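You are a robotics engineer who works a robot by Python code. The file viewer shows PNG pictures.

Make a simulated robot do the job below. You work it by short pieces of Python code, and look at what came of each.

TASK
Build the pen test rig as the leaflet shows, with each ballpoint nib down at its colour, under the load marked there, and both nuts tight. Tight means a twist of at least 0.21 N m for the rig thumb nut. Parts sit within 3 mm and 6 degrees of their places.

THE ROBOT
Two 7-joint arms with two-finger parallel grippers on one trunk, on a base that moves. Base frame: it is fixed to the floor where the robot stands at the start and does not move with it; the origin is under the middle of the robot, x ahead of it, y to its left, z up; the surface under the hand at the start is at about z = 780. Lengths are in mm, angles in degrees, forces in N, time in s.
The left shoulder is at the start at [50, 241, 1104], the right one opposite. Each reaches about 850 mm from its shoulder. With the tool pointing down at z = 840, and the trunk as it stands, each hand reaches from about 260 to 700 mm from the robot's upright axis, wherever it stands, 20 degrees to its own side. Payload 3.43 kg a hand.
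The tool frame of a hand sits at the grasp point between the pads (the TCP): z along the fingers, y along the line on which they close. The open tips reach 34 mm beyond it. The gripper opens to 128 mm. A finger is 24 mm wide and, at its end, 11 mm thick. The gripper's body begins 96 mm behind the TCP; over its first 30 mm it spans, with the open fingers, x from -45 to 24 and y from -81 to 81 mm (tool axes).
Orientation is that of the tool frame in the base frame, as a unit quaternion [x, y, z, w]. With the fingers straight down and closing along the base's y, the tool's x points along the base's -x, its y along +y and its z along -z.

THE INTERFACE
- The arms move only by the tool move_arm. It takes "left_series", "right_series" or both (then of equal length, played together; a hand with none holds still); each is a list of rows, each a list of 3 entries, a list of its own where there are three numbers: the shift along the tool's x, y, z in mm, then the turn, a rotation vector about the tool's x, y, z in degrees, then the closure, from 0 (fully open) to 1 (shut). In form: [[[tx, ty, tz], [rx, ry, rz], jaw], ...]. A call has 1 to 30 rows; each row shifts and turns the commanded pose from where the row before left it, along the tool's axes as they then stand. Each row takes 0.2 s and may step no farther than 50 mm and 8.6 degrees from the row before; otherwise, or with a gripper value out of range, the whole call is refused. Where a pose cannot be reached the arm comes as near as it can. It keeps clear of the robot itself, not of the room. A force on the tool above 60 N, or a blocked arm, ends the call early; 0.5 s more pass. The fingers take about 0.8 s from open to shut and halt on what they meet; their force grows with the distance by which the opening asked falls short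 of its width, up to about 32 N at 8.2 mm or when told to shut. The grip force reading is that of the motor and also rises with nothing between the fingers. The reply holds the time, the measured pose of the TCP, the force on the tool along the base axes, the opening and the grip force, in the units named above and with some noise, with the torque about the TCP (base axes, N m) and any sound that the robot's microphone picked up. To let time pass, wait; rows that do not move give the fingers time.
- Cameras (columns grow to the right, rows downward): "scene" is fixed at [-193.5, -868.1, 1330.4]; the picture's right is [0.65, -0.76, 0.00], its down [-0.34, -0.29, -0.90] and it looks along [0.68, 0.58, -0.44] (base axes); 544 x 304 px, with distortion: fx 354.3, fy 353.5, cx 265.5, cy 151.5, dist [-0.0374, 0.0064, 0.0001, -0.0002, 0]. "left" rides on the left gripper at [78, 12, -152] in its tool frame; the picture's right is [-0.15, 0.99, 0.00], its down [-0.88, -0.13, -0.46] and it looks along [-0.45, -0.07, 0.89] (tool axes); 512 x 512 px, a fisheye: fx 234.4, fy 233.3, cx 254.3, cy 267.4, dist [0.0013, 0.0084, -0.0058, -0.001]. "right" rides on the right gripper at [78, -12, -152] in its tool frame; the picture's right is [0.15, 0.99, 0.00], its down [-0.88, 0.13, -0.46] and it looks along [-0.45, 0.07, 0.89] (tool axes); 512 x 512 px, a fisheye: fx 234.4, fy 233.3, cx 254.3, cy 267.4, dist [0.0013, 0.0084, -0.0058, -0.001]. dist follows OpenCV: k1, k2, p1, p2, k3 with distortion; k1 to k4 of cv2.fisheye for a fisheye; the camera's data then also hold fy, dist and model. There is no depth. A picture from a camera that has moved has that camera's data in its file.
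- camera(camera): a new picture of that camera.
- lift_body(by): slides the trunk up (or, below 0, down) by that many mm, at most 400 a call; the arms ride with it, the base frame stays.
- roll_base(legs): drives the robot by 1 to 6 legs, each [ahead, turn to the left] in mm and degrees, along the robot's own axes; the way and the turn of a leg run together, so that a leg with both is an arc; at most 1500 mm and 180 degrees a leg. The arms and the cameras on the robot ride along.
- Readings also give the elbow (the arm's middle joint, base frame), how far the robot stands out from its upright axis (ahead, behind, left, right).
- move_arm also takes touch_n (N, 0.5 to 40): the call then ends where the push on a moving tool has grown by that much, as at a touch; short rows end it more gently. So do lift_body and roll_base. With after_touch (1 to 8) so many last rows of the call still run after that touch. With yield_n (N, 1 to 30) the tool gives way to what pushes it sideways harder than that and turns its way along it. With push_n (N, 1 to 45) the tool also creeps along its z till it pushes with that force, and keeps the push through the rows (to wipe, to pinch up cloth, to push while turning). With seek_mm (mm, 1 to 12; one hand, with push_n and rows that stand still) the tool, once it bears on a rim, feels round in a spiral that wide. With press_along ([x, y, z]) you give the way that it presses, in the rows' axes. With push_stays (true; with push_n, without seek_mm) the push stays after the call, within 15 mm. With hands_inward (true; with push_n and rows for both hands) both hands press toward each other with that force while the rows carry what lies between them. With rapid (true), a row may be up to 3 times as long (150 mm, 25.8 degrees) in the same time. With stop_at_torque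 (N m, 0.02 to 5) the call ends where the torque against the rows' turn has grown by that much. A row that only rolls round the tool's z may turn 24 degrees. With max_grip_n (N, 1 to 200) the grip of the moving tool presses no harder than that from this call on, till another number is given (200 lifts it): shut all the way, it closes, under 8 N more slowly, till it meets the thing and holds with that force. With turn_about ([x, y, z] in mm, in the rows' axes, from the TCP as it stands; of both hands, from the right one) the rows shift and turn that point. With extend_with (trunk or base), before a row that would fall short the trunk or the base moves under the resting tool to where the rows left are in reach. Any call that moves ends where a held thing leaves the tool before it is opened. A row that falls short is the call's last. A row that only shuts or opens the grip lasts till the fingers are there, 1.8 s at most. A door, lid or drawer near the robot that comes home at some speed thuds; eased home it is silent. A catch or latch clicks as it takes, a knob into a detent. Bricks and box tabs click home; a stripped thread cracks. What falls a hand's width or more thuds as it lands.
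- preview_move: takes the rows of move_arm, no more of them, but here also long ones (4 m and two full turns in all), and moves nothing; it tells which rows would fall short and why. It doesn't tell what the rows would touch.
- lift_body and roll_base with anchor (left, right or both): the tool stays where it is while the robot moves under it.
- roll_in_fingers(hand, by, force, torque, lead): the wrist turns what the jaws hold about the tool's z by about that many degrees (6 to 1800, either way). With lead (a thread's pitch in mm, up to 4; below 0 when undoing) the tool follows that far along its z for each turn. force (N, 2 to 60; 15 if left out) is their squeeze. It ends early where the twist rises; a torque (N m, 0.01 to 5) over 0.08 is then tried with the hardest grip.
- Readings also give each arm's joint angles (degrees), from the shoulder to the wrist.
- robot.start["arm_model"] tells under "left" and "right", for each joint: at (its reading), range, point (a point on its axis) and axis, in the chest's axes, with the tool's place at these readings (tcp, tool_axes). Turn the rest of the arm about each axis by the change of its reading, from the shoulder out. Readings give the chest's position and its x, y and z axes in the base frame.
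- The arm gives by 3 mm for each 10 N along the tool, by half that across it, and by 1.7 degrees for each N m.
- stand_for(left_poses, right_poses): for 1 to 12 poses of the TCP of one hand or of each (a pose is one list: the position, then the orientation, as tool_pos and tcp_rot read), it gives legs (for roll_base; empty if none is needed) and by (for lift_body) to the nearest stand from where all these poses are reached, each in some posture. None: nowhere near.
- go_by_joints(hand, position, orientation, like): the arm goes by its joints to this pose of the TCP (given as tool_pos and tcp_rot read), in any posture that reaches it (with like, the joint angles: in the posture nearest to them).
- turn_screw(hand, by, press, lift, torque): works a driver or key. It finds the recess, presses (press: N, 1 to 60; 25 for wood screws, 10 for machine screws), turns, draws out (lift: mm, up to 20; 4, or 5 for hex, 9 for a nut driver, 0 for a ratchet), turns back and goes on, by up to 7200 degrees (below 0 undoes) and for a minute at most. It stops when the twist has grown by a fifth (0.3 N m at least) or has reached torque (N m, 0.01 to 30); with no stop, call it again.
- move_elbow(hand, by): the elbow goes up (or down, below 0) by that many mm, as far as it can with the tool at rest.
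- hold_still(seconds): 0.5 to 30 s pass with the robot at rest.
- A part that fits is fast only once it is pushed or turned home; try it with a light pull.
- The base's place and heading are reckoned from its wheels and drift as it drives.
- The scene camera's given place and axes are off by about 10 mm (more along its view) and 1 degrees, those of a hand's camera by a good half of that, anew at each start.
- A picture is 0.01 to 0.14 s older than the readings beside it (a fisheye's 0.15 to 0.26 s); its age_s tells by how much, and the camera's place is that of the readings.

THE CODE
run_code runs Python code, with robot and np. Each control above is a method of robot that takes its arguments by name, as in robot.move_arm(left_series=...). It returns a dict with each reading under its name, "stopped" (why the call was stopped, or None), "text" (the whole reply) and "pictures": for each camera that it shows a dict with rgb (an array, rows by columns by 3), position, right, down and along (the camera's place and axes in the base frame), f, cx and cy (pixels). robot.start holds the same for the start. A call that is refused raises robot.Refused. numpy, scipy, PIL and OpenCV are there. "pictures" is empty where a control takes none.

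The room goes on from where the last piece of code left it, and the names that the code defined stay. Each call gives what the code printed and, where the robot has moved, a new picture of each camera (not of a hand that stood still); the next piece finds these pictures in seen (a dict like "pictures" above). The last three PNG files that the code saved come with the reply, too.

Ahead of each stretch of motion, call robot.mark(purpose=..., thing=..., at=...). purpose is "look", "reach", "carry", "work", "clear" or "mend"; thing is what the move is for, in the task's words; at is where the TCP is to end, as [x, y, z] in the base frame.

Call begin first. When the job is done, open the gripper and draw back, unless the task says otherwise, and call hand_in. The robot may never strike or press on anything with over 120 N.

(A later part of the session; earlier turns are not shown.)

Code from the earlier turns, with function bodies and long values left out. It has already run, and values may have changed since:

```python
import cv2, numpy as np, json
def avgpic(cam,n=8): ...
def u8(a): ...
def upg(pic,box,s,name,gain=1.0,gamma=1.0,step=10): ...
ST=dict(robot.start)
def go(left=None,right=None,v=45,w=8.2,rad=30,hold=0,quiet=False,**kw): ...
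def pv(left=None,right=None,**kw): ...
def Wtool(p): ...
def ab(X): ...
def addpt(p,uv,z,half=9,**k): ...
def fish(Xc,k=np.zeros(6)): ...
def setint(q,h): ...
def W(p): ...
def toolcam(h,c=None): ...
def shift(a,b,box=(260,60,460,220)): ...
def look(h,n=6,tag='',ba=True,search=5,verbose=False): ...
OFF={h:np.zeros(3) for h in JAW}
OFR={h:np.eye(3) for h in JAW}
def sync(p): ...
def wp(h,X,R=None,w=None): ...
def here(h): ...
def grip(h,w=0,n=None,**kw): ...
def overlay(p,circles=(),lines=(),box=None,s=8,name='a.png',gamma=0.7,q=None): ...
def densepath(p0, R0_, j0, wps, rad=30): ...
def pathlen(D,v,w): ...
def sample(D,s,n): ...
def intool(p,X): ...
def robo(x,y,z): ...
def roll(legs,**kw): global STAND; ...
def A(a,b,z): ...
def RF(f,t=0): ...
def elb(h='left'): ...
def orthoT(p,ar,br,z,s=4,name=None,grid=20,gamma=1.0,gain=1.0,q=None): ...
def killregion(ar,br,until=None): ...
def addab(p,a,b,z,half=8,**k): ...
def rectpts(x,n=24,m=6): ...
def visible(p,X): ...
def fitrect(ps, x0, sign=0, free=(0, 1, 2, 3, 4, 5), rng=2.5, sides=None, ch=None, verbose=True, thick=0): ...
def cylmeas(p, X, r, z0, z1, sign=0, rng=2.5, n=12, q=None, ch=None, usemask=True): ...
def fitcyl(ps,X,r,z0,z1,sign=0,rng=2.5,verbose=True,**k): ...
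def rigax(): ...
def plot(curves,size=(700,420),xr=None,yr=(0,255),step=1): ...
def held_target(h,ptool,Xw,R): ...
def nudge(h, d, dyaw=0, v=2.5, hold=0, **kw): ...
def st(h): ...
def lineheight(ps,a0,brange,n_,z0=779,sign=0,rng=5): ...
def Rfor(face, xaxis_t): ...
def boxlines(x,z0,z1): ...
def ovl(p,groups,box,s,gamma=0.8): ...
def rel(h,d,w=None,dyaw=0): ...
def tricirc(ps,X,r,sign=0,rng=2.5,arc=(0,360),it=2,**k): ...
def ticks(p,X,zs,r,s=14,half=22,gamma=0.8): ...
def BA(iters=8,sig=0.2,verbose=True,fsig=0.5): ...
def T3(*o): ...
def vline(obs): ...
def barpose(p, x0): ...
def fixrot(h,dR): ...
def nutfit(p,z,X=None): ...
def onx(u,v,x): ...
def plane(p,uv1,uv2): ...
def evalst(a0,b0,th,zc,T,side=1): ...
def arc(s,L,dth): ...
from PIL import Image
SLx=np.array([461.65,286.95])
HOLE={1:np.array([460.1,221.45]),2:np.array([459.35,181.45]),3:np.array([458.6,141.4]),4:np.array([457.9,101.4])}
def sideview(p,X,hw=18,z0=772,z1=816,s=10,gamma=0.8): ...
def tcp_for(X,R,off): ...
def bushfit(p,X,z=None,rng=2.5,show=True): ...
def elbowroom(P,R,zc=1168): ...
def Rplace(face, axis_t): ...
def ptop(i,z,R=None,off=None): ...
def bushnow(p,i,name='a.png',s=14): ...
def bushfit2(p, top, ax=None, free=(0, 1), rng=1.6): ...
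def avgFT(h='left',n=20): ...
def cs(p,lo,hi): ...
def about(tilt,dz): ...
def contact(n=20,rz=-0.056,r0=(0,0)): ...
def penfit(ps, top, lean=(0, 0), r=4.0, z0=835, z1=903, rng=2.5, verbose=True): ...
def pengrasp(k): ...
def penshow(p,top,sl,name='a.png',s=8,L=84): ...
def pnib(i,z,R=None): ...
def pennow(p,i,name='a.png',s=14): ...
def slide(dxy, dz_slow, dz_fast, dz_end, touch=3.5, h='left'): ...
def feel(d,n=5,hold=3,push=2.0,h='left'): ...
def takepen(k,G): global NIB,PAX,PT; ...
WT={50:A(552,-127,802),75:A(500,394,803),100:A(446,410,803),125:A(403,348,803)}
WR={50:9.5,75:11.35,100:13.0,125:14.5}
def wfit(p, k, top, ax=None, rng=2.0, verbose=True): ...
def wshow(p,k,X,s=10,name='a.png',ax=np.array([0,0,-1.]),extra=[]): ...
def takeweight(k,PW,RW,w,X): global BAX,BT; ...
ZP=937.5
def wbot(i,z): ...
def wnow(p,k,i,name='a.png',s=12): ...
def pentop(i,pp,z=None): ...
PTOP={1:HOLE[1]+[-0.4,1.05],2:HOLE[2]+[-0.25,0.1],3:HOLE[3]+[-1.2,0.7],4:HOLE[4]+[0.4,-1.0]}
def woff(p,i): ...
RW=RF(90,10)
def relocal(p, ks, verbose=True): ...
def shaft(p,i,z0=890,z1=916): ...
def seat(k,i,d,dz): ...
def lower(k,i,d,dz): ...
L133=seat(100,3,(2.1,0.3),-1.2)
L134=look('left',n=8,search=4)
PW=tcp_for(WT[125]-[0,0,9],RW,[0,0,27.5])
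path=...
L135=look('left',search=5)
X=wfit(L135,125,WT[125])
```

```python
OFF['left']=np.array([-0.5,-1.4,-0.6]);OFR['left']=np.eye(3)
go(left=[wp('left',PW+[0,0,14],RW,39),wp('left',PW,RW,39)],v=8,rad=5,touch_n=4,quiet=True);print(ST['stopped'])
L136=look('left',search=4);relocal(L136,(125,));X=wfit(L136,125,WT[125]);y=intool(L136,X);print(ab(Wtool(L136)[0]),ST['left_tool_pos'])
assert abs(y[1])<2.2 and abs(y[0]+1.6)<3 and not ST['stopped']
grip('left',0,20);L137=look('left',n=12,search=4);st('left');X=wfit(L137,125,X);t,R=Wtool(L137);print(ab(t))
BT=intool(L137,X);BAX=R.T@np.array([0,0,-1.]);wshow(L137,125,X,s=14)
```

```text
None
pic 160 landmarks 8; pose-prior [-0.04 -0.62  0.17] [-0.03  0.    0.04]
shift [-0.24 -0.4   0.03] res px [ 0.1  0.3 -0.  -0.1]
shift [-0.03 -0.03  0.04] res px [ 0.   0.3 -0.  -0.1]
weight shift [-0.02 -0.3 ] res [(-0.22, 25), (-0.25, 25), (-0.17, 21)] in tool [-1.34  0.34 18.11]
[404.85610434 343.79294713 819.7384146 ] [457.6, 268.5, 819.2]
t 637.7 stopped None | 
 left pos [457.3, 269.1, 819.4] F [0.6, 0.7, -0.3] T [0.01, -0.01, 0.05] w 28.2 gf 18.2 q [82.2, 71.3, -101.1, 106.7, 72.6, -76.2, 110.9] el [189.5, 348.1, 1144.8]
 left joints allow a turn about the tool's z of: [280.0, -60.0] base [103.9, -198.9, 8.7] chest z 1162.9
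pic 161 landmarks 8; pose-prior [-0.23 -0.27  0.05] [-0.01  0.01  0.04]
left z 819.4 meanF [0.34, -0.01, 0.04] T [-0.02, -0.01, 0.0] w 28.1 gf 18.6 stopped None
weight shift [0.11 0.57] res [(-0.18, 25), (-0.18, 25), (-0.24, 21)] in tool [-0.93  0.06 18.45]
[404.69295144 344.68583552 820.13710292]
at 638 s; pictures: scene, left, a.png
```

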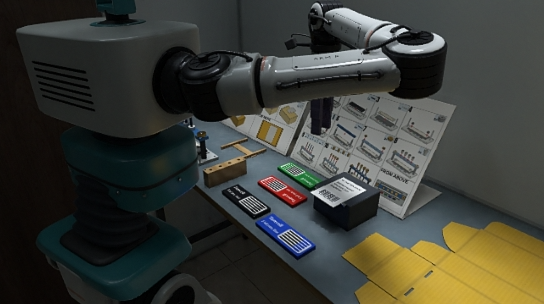

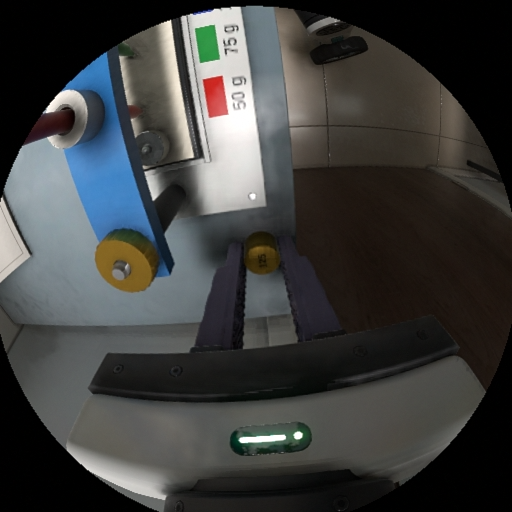

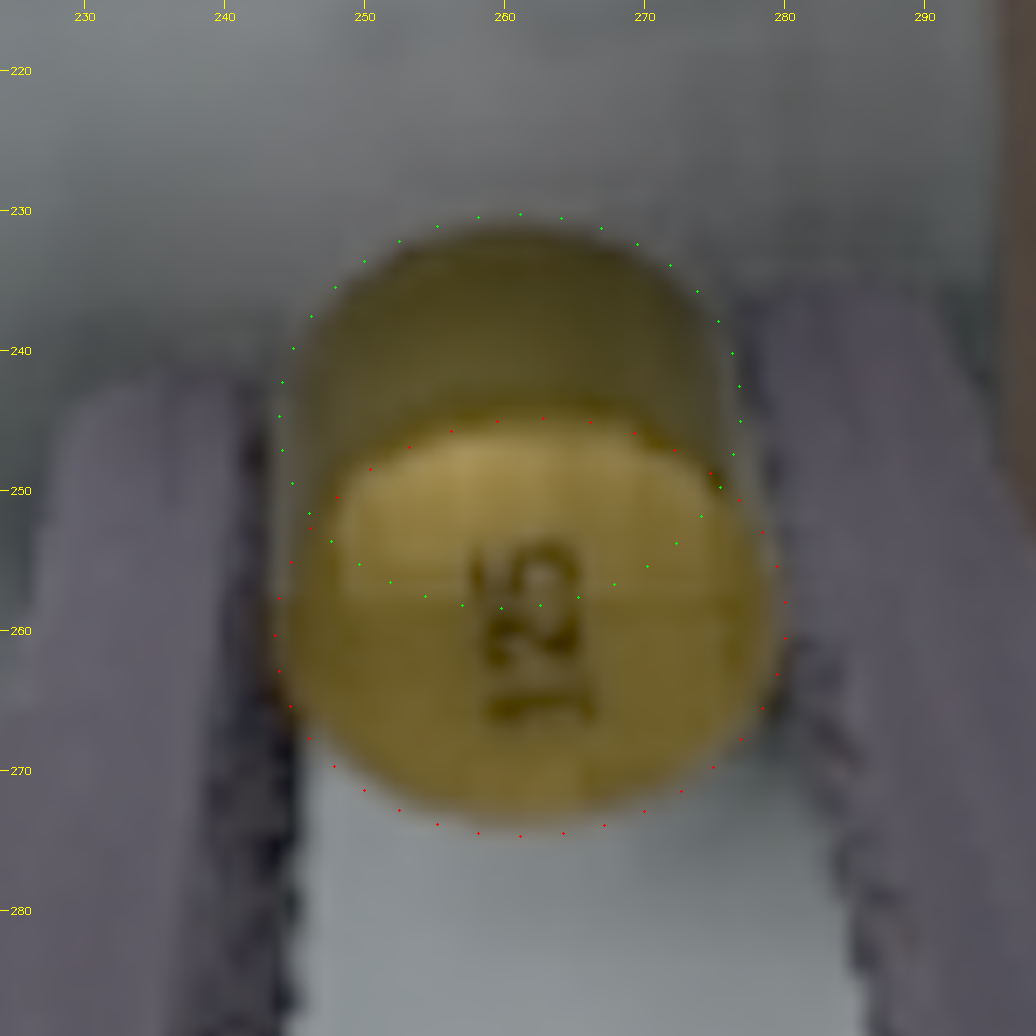

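```python
BT=np.array([-0.95,0.1,18.35]);RP=Rplace(90,BAX);PTOP[4]=HOLE[4]+[-1.0,-0.3]
OFF['left']=np.array([-1.5,-0.7,1.0]);OFR['left']=np.eye(3)
path=[rel('left',(0,-3,135)),wp('left',A(412,270,1014),RP),wp('left',wbot(4,ZP+43)+A(-4,12,0),RP),wp('left',wbot(4,ZP+31),RP)]
pv(left=path)
robot.mark(purpose='carry',thing='125 g weight',at=list(wp('left',wbot(4,ZP-14))[0]))
go(left=path,v=24,rad=12);elb()
L138=look('left',n=10,search=5);sync(L138);st('left');wnow(L138,125,4);pentop(4,[L138]);print(shaft(L138,4,890,930))
t,R=Wtool(L138);wfit(L138,125,t+R@BT,R@BAX,rng=1.2);
```

```text
every row is in reach
left err [-0.79  2.62 -0.03] [-0.28 -0.31  0.18] rows 19
t 642.5 stopped None | 
 left pos [467.3, 19.1, 1009.4] F [-0.6, 0.2, -1.4] T [-0.01, 0.03, -0.04] w 28.1 gf 18.2 q [104.1, 37.5, -89.6, 115.8, 98.9, -101.2, 149.7] el [337.3, 256.7, 1222.1]
 left joints allow a turn about the tool's z of: [320.0, -20.0] base [103.9, -198.9, 8.7] chest z 1158.4
elbow ab [ 289.  313. 1222.]
pic 162 landmarks 16; pose-prior [-0.56 -0.02  0.46] [ 0.01  0.07 -0.06]
sync left tool ab [ 456.78   99.93 1010.31] off [-1.21  2.13  0.88] [-0.28 -0.2  -0.01]
left z 1009.5 meanF [-0.25, 0.09, -1.55] T [0.0, 0.0, -0.02] w 28.1 gf 18.2 stopped None
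bottom [456.89 103.76 968.36] minus pen top [-0.01  2.66] lean [ 0.25 -0.24]
162 [-1.17 -0.17] 7.9 | 
(array([-1.47,  0.09]), 9)
weight shift [ 0.4  -0.29] res [(-0.01, 24), (0.04, 25), (-0.01, 21)] in tool [-0.66 -0.3  18.31]
at 643 s; pictures: scene, left, a.png
```

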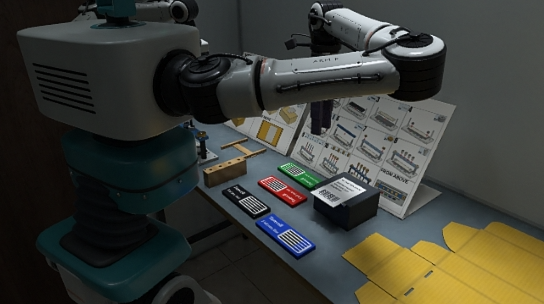

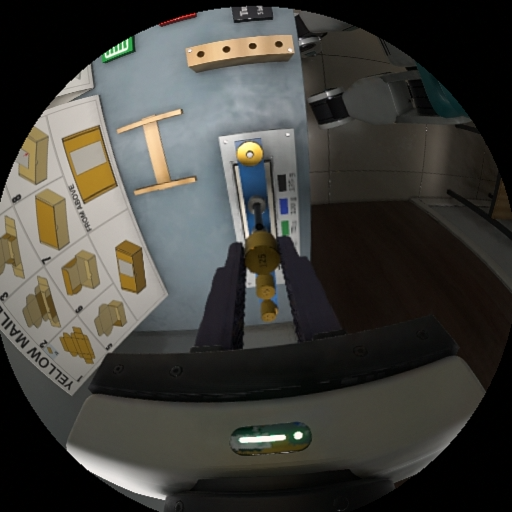

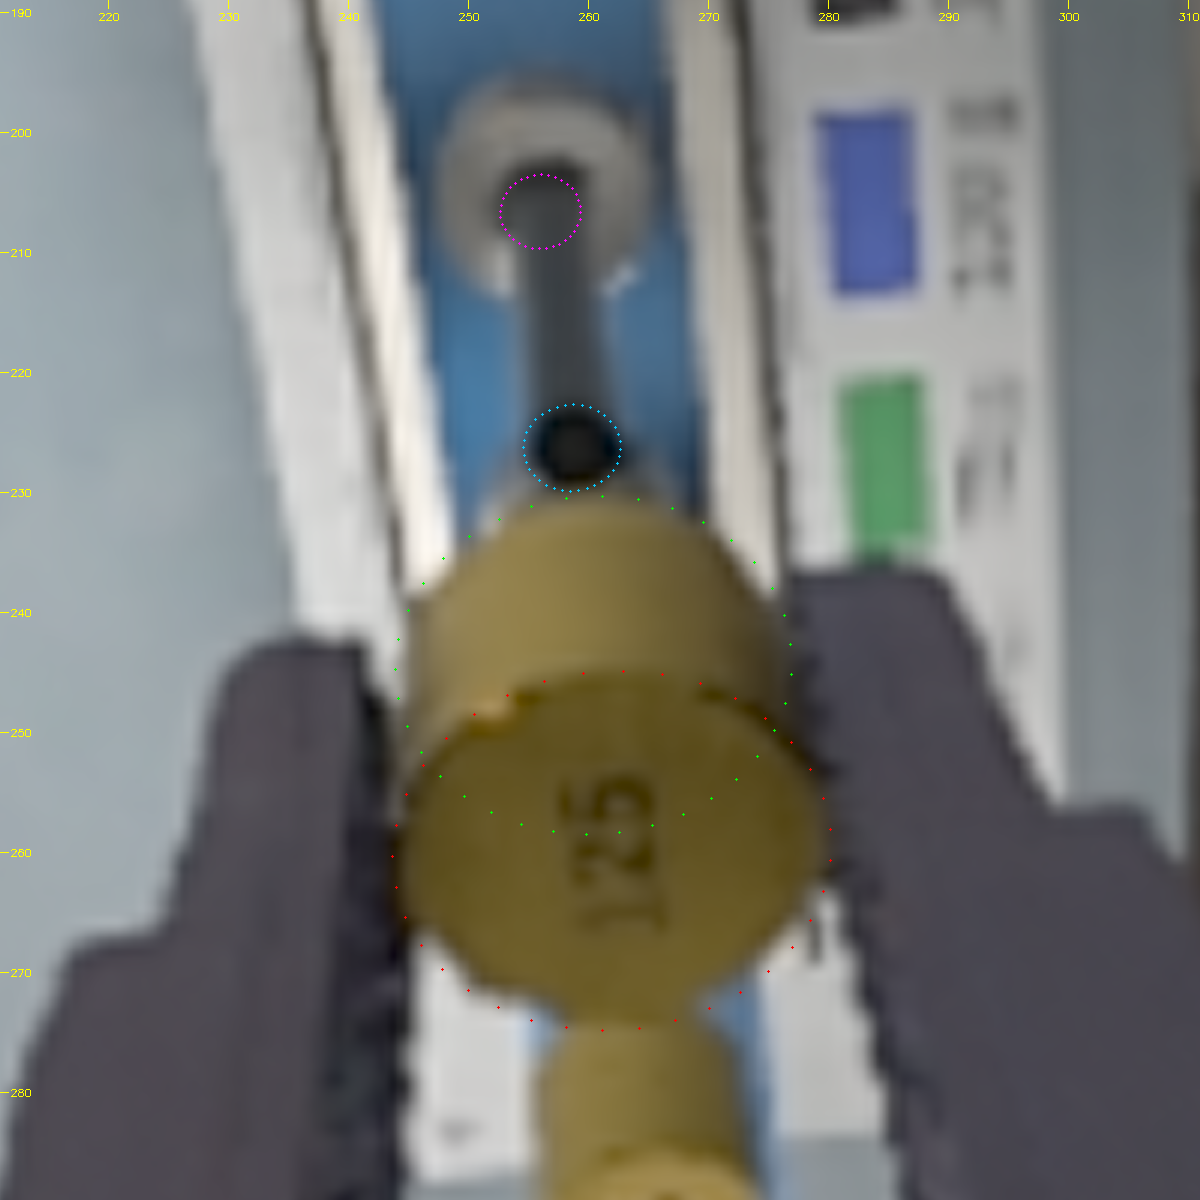

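```python
PTOP[4]=HOLE[4]+[-1.1,-0.2];BT=np.array([-0.85,0.0,18.33])
L139=lower(125,4,(0.3,-1.0),-28)
```

```text
None
pic 163 landmarks 14; pose-prior [-0.06 -0.29  0.85] [-0.01  0.03 -0.08]
sync left tool ab [457.07  99.05 982.44] off [-1.19  2.26  1.01] [-0.31 -0.28 -0.01]
left z 981.6 meanF [0.18, 0.03, -1.27] T [-0.02, 0.02, -0.01] w 28.1 gf 18.4 stopped None
bottom [457.33 102.77 940.5 ] minus pen top [0.53 1.57] lean [ 0.32 -0.26]
(array([-1.63,  0.1 ]), 10)
at 645 s; pictures: scene, left, a.png
```

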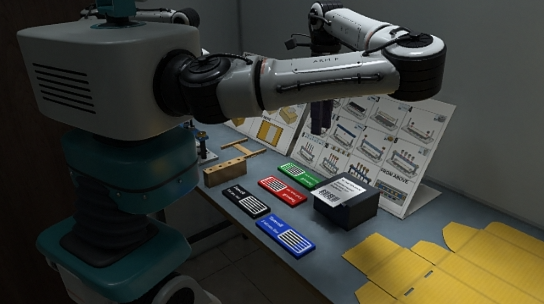

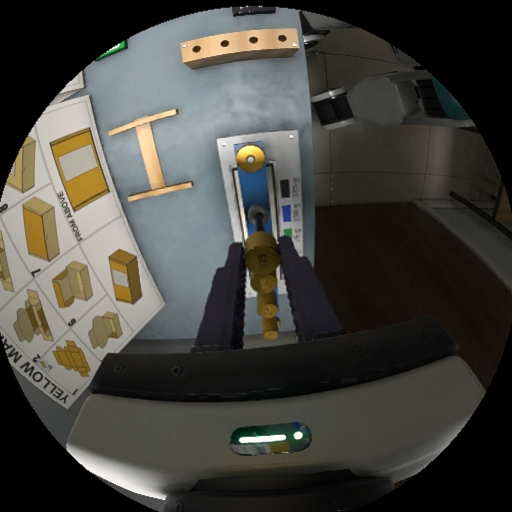

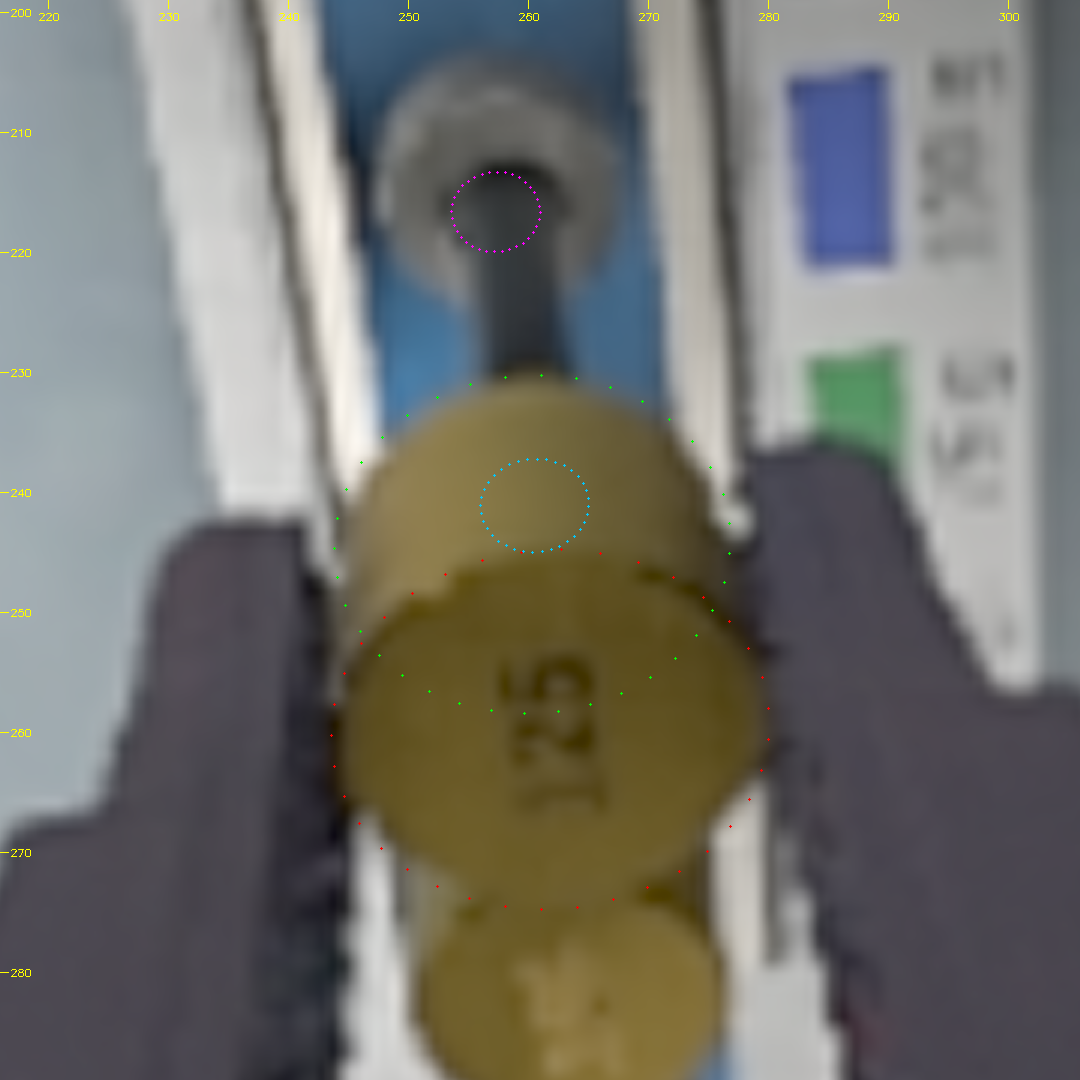

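```python
L140=seat(125,4,(-0.55,-1.4),-1.6)
```

```text
pic 164 landmarks 14; pose-prior [ 0.16 -0.64  0.48] [-0.04  0.02 -0.07]
sync left tool ab [456.68  96.89 981.04] off [-1.17  1.49  1.21] [-0.31 -0.25 -0.06]
left z 980.7 meanF [0.02, 0.14, -1.06] T [-0.01, -0.05, -0.02] w 28.1 gf 18.8 stopped None
bottom [456.93 100.6  939.09] minus pen top [ 0.13 -0.6 ] lean [ 0.3  -0.27]
(array([-1.4 ,  0.09]), 12)
stopped in row 12 (left hand): the force on the tool changed by as much as was asked; the commanded pose now lies on the row's line, as far along as the tool got
pic 165 landmarks 13; pose-prior [ 0.02 -0.56  0.56] [-0.03  0.02 -0.04]
left z 964.5 meanF [0.08, 0.2, 0.27] T [0.02, -0.03, 0.02] w 28.1 gf 18.7 stopped None
bottom [457.47  99.65 923.98] minus pen top [ 0.67 -1.55] lean [ 0.3  -0.25]
at 650 s; pictures: scene, left, a.png
```

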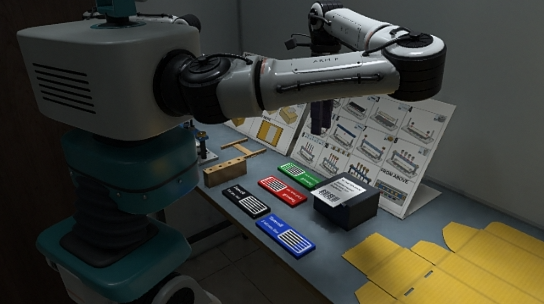

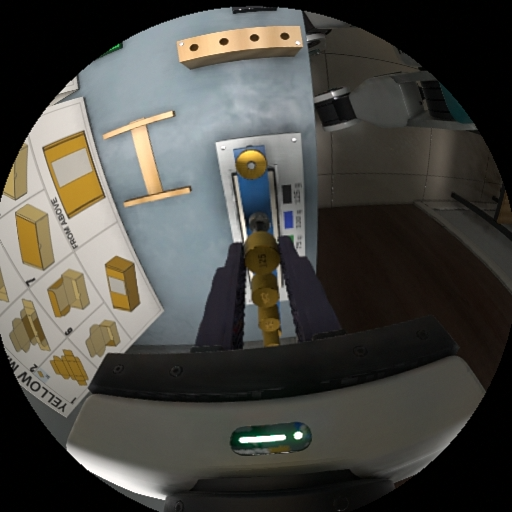

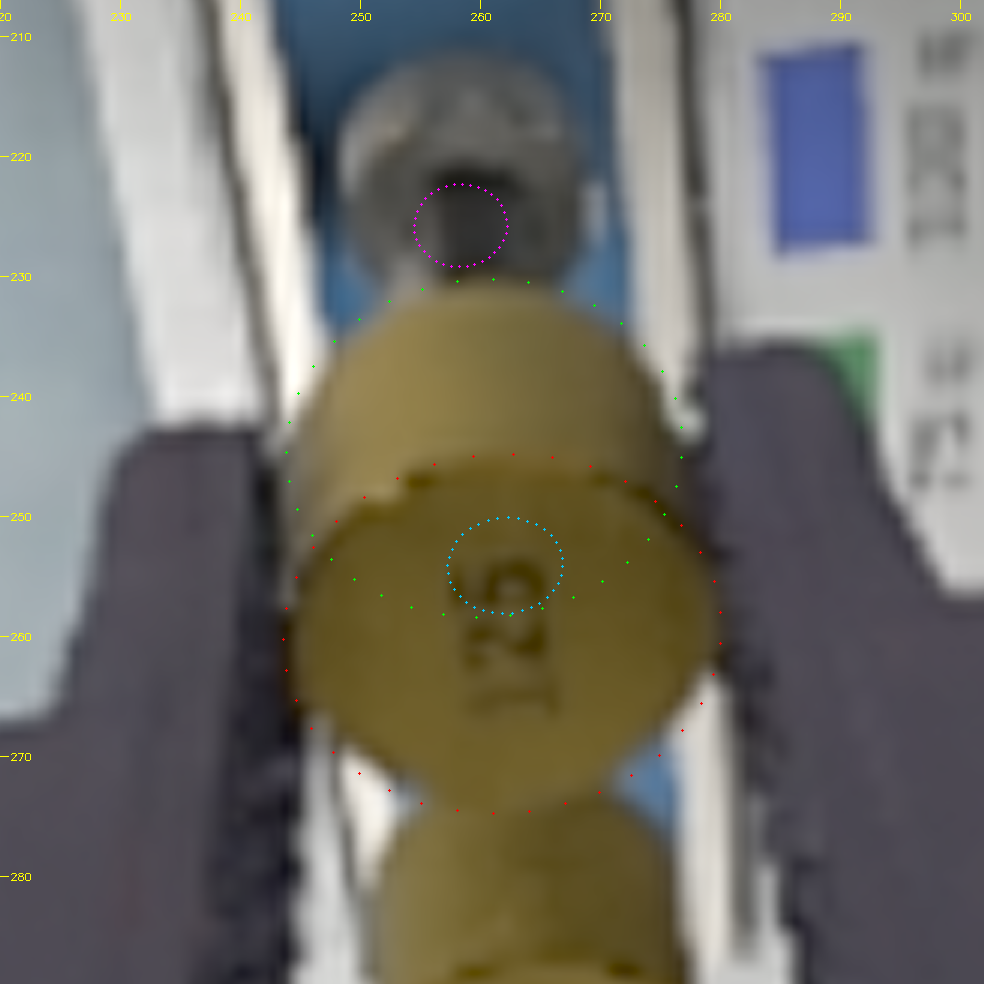

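```python
RE=RF(30,0);PE=A(400,95,1035);print(elbowroom(PE,RE))
OFF['left']=np.zeros(3);OFR['left']=np.eye(3)
robot.mark(purpose='clear',thing='125 g weight',at=list(wp('left',PE)[0]))
grip('left',42)
L141=look('left',n=8,search=4);X=wfit(L141,125,A(*PTOP[4],947.6));print((ab(X)[:2]-HOLE[4]).round(2))
path=[rel('left',(0,0,48),42),wp('left',PE,RE,110)]
pv(left=path)
go(left=path,v=25,rad=12);elb()
L142=look('left',n=16,search=5)
upg(L142,(170,150,430,360),4.5,'a.png',gamma=0.7);
```

```text
D 311 elbow b max 345, handle min 162 at [ 264.  339. 1158.]
t 650.0 stopped None | 
 left pos [466.2, 16.1, 964.9] F [-0.1, 0.3, 0.2] T [0.01, 0.0, 0.01] w 42.2 gf 0.0 q [99.2, 37.4, -92.5, 117.7, 93.1, -97.4, 151.4] el [346.4, 252.4, 1198.5]
 left joints allow a turn about the tool's z of: [320.0, -20.0] base [103.9, -198.9, 8.7] chest z 1158.4
pic 166 landmarks 13; pose-prior [-0.25 -0.94  0.62] [-0.05  0.01 -0.06]
weight shift [ 1.22 -1.35] res [(-0.13, 23), (-0.22, 25), (0.53, 21)] in tool [-0.3  -1.39 18.31]
[ 0.12 -1.55]
every row is in reach
left err [ 1.02 -0.41  0.7 ] [-0.17  0.32 -0.41] rows 11
t 653.4 stopped None | 
 left pos [411.1, 22.9, 1035.7] F [-1.2, 0.5, 0.2] T [-0.01, 0.01, 0.04] w 109.7 gf 0.1 q [101.6, 48.0, -78.4, 124.9, 108.6, -101.8, 91.0] el [298.7, 292.5, 1205.6]
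 left joints allow a turn about the tool's z of: [260.0, -80.0] base [103.9, -199.0, 8.7] chest z 1154.8
elbow ab [ 245.  342. 1206.]
pic 167 landmarks 33; pose-prior [0.17 0.78 0.53] [ 0.05 -0.05 -0.05]
at 654 s; pictures: scene, left, a.png
```

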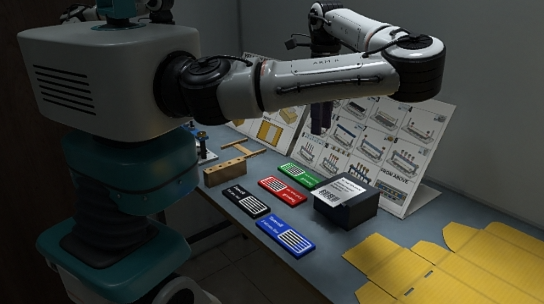

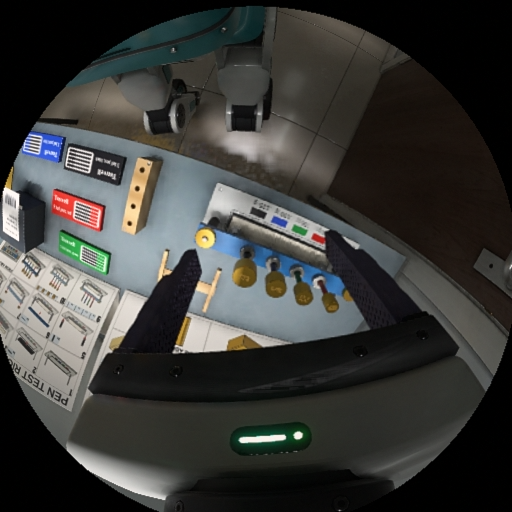

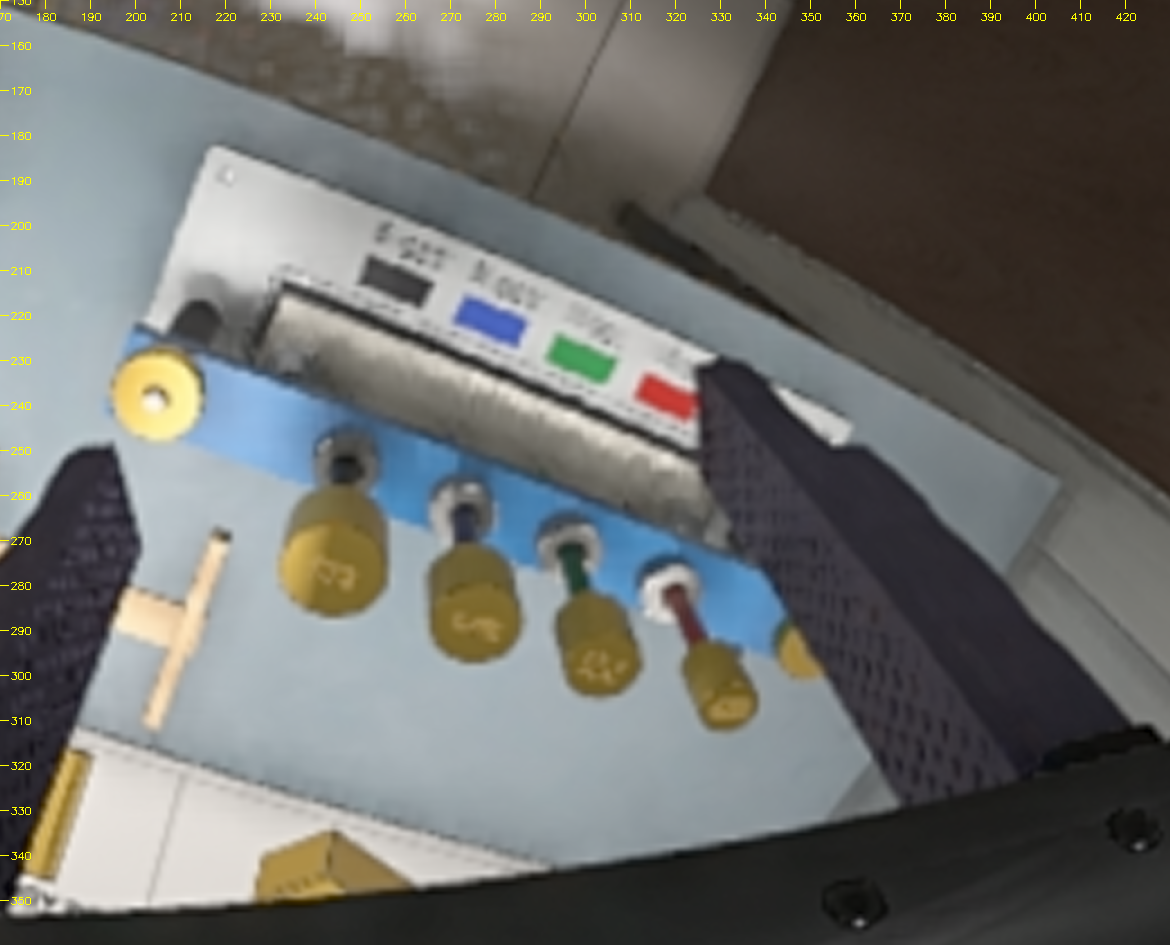

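```python
cs_=[]
for k,i in ((50,1),(75,2),(100,3),(125,4)):
    X=wfit(L142,k,A(*HOLE[i],947.7),rng=2.8,verbose=False);print(k,'off its axis',(ab(X)[:2]-HOLE[i]).round(1));cs_+=[(X,WR[k]),(A(*HOLE[i],882.4),11),(X-[0,0,24],WR[k])]
cs_+=[(A(456.05,36.8,880.4),15),(A(*SLx,880.4),15)]
overlay(L142,circles=cs_,box=(185,215,365,320),s=7,name='a.png');
Rz=avgpic('right',12)
im=u8(255*np.clip(Rz['rgb']/255,0,1)**0.8);Image.fromarray(im[100:400,290:512]).resize((888,1200),Image.LANCZOS).rotate(100,expand=False).save('b.png')
s=avgpic('scene',12);upg(s,(280,85,465,225),7,'c.png',gamma=0.7);
```

```text
50 off its axis [0.  1.6]
75 off its axis [ 0.7 -1.6]
100 off its axis [ 1.5 -0.7]
125 off its axis [ 0.7 -1.9]
at 654 s; pictures: a.png, b.png, c.png
```

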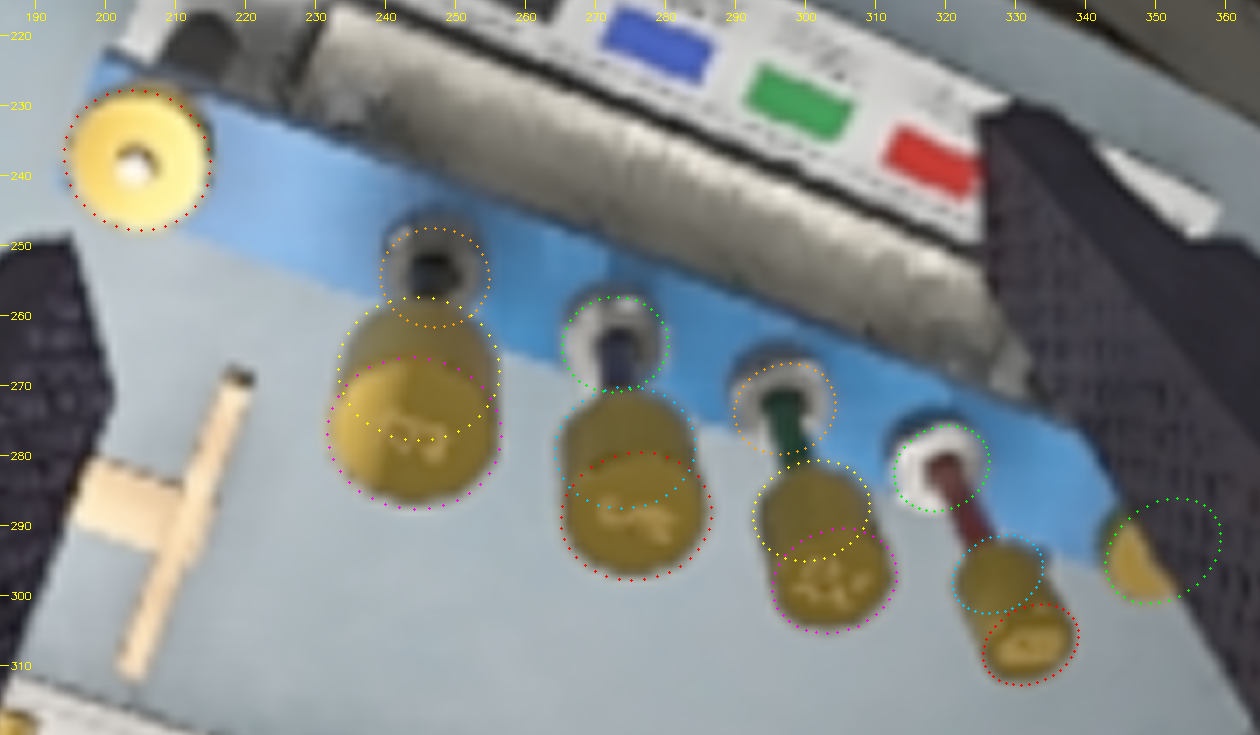

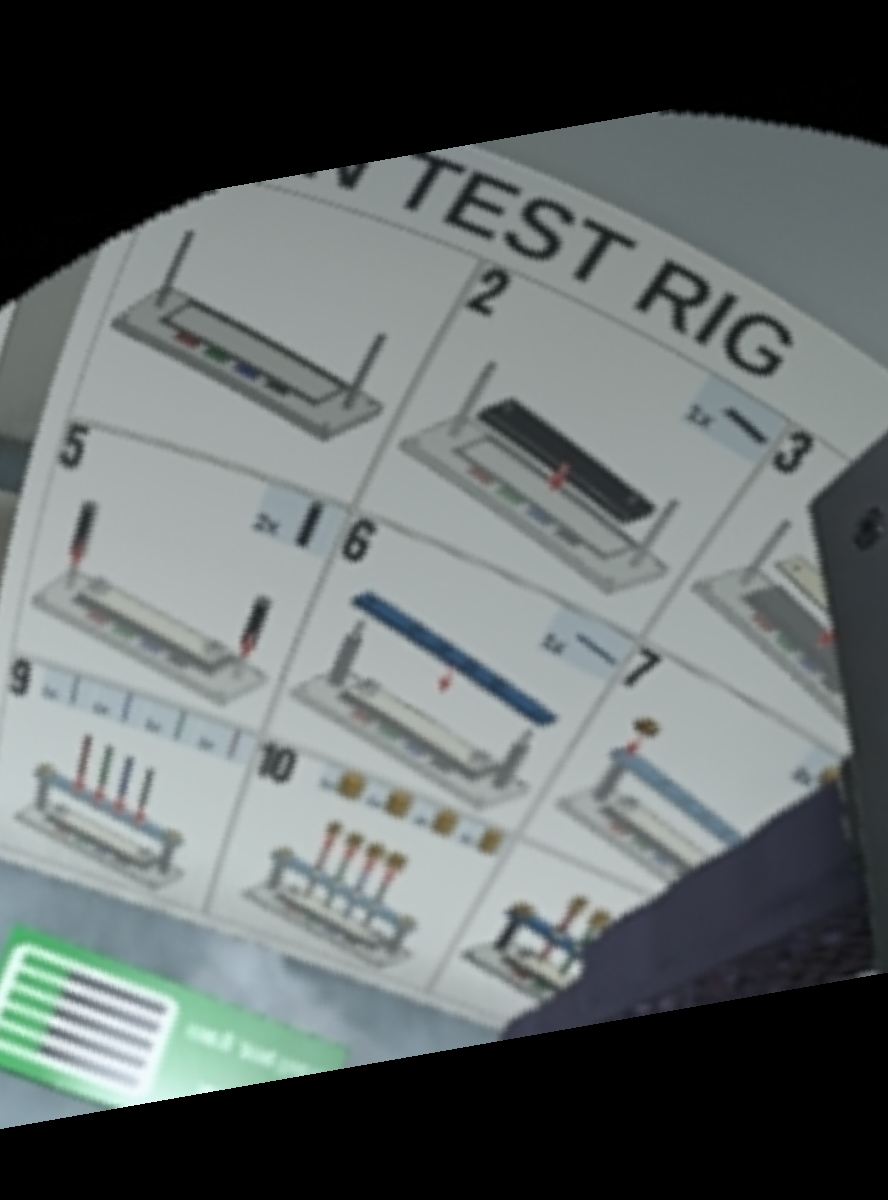

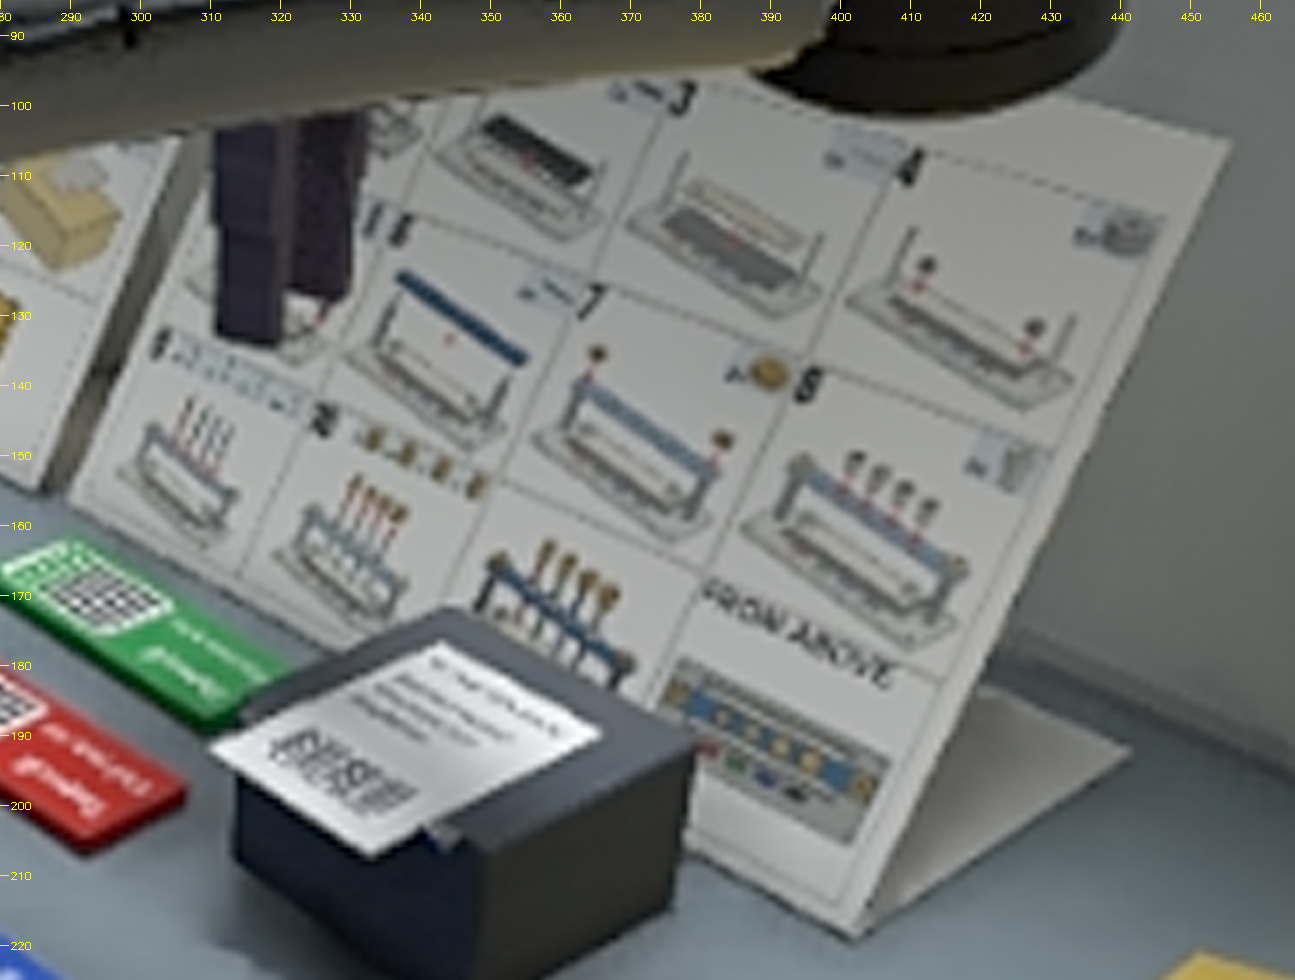

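Request:
hand_in()

```text
Handed in.
```

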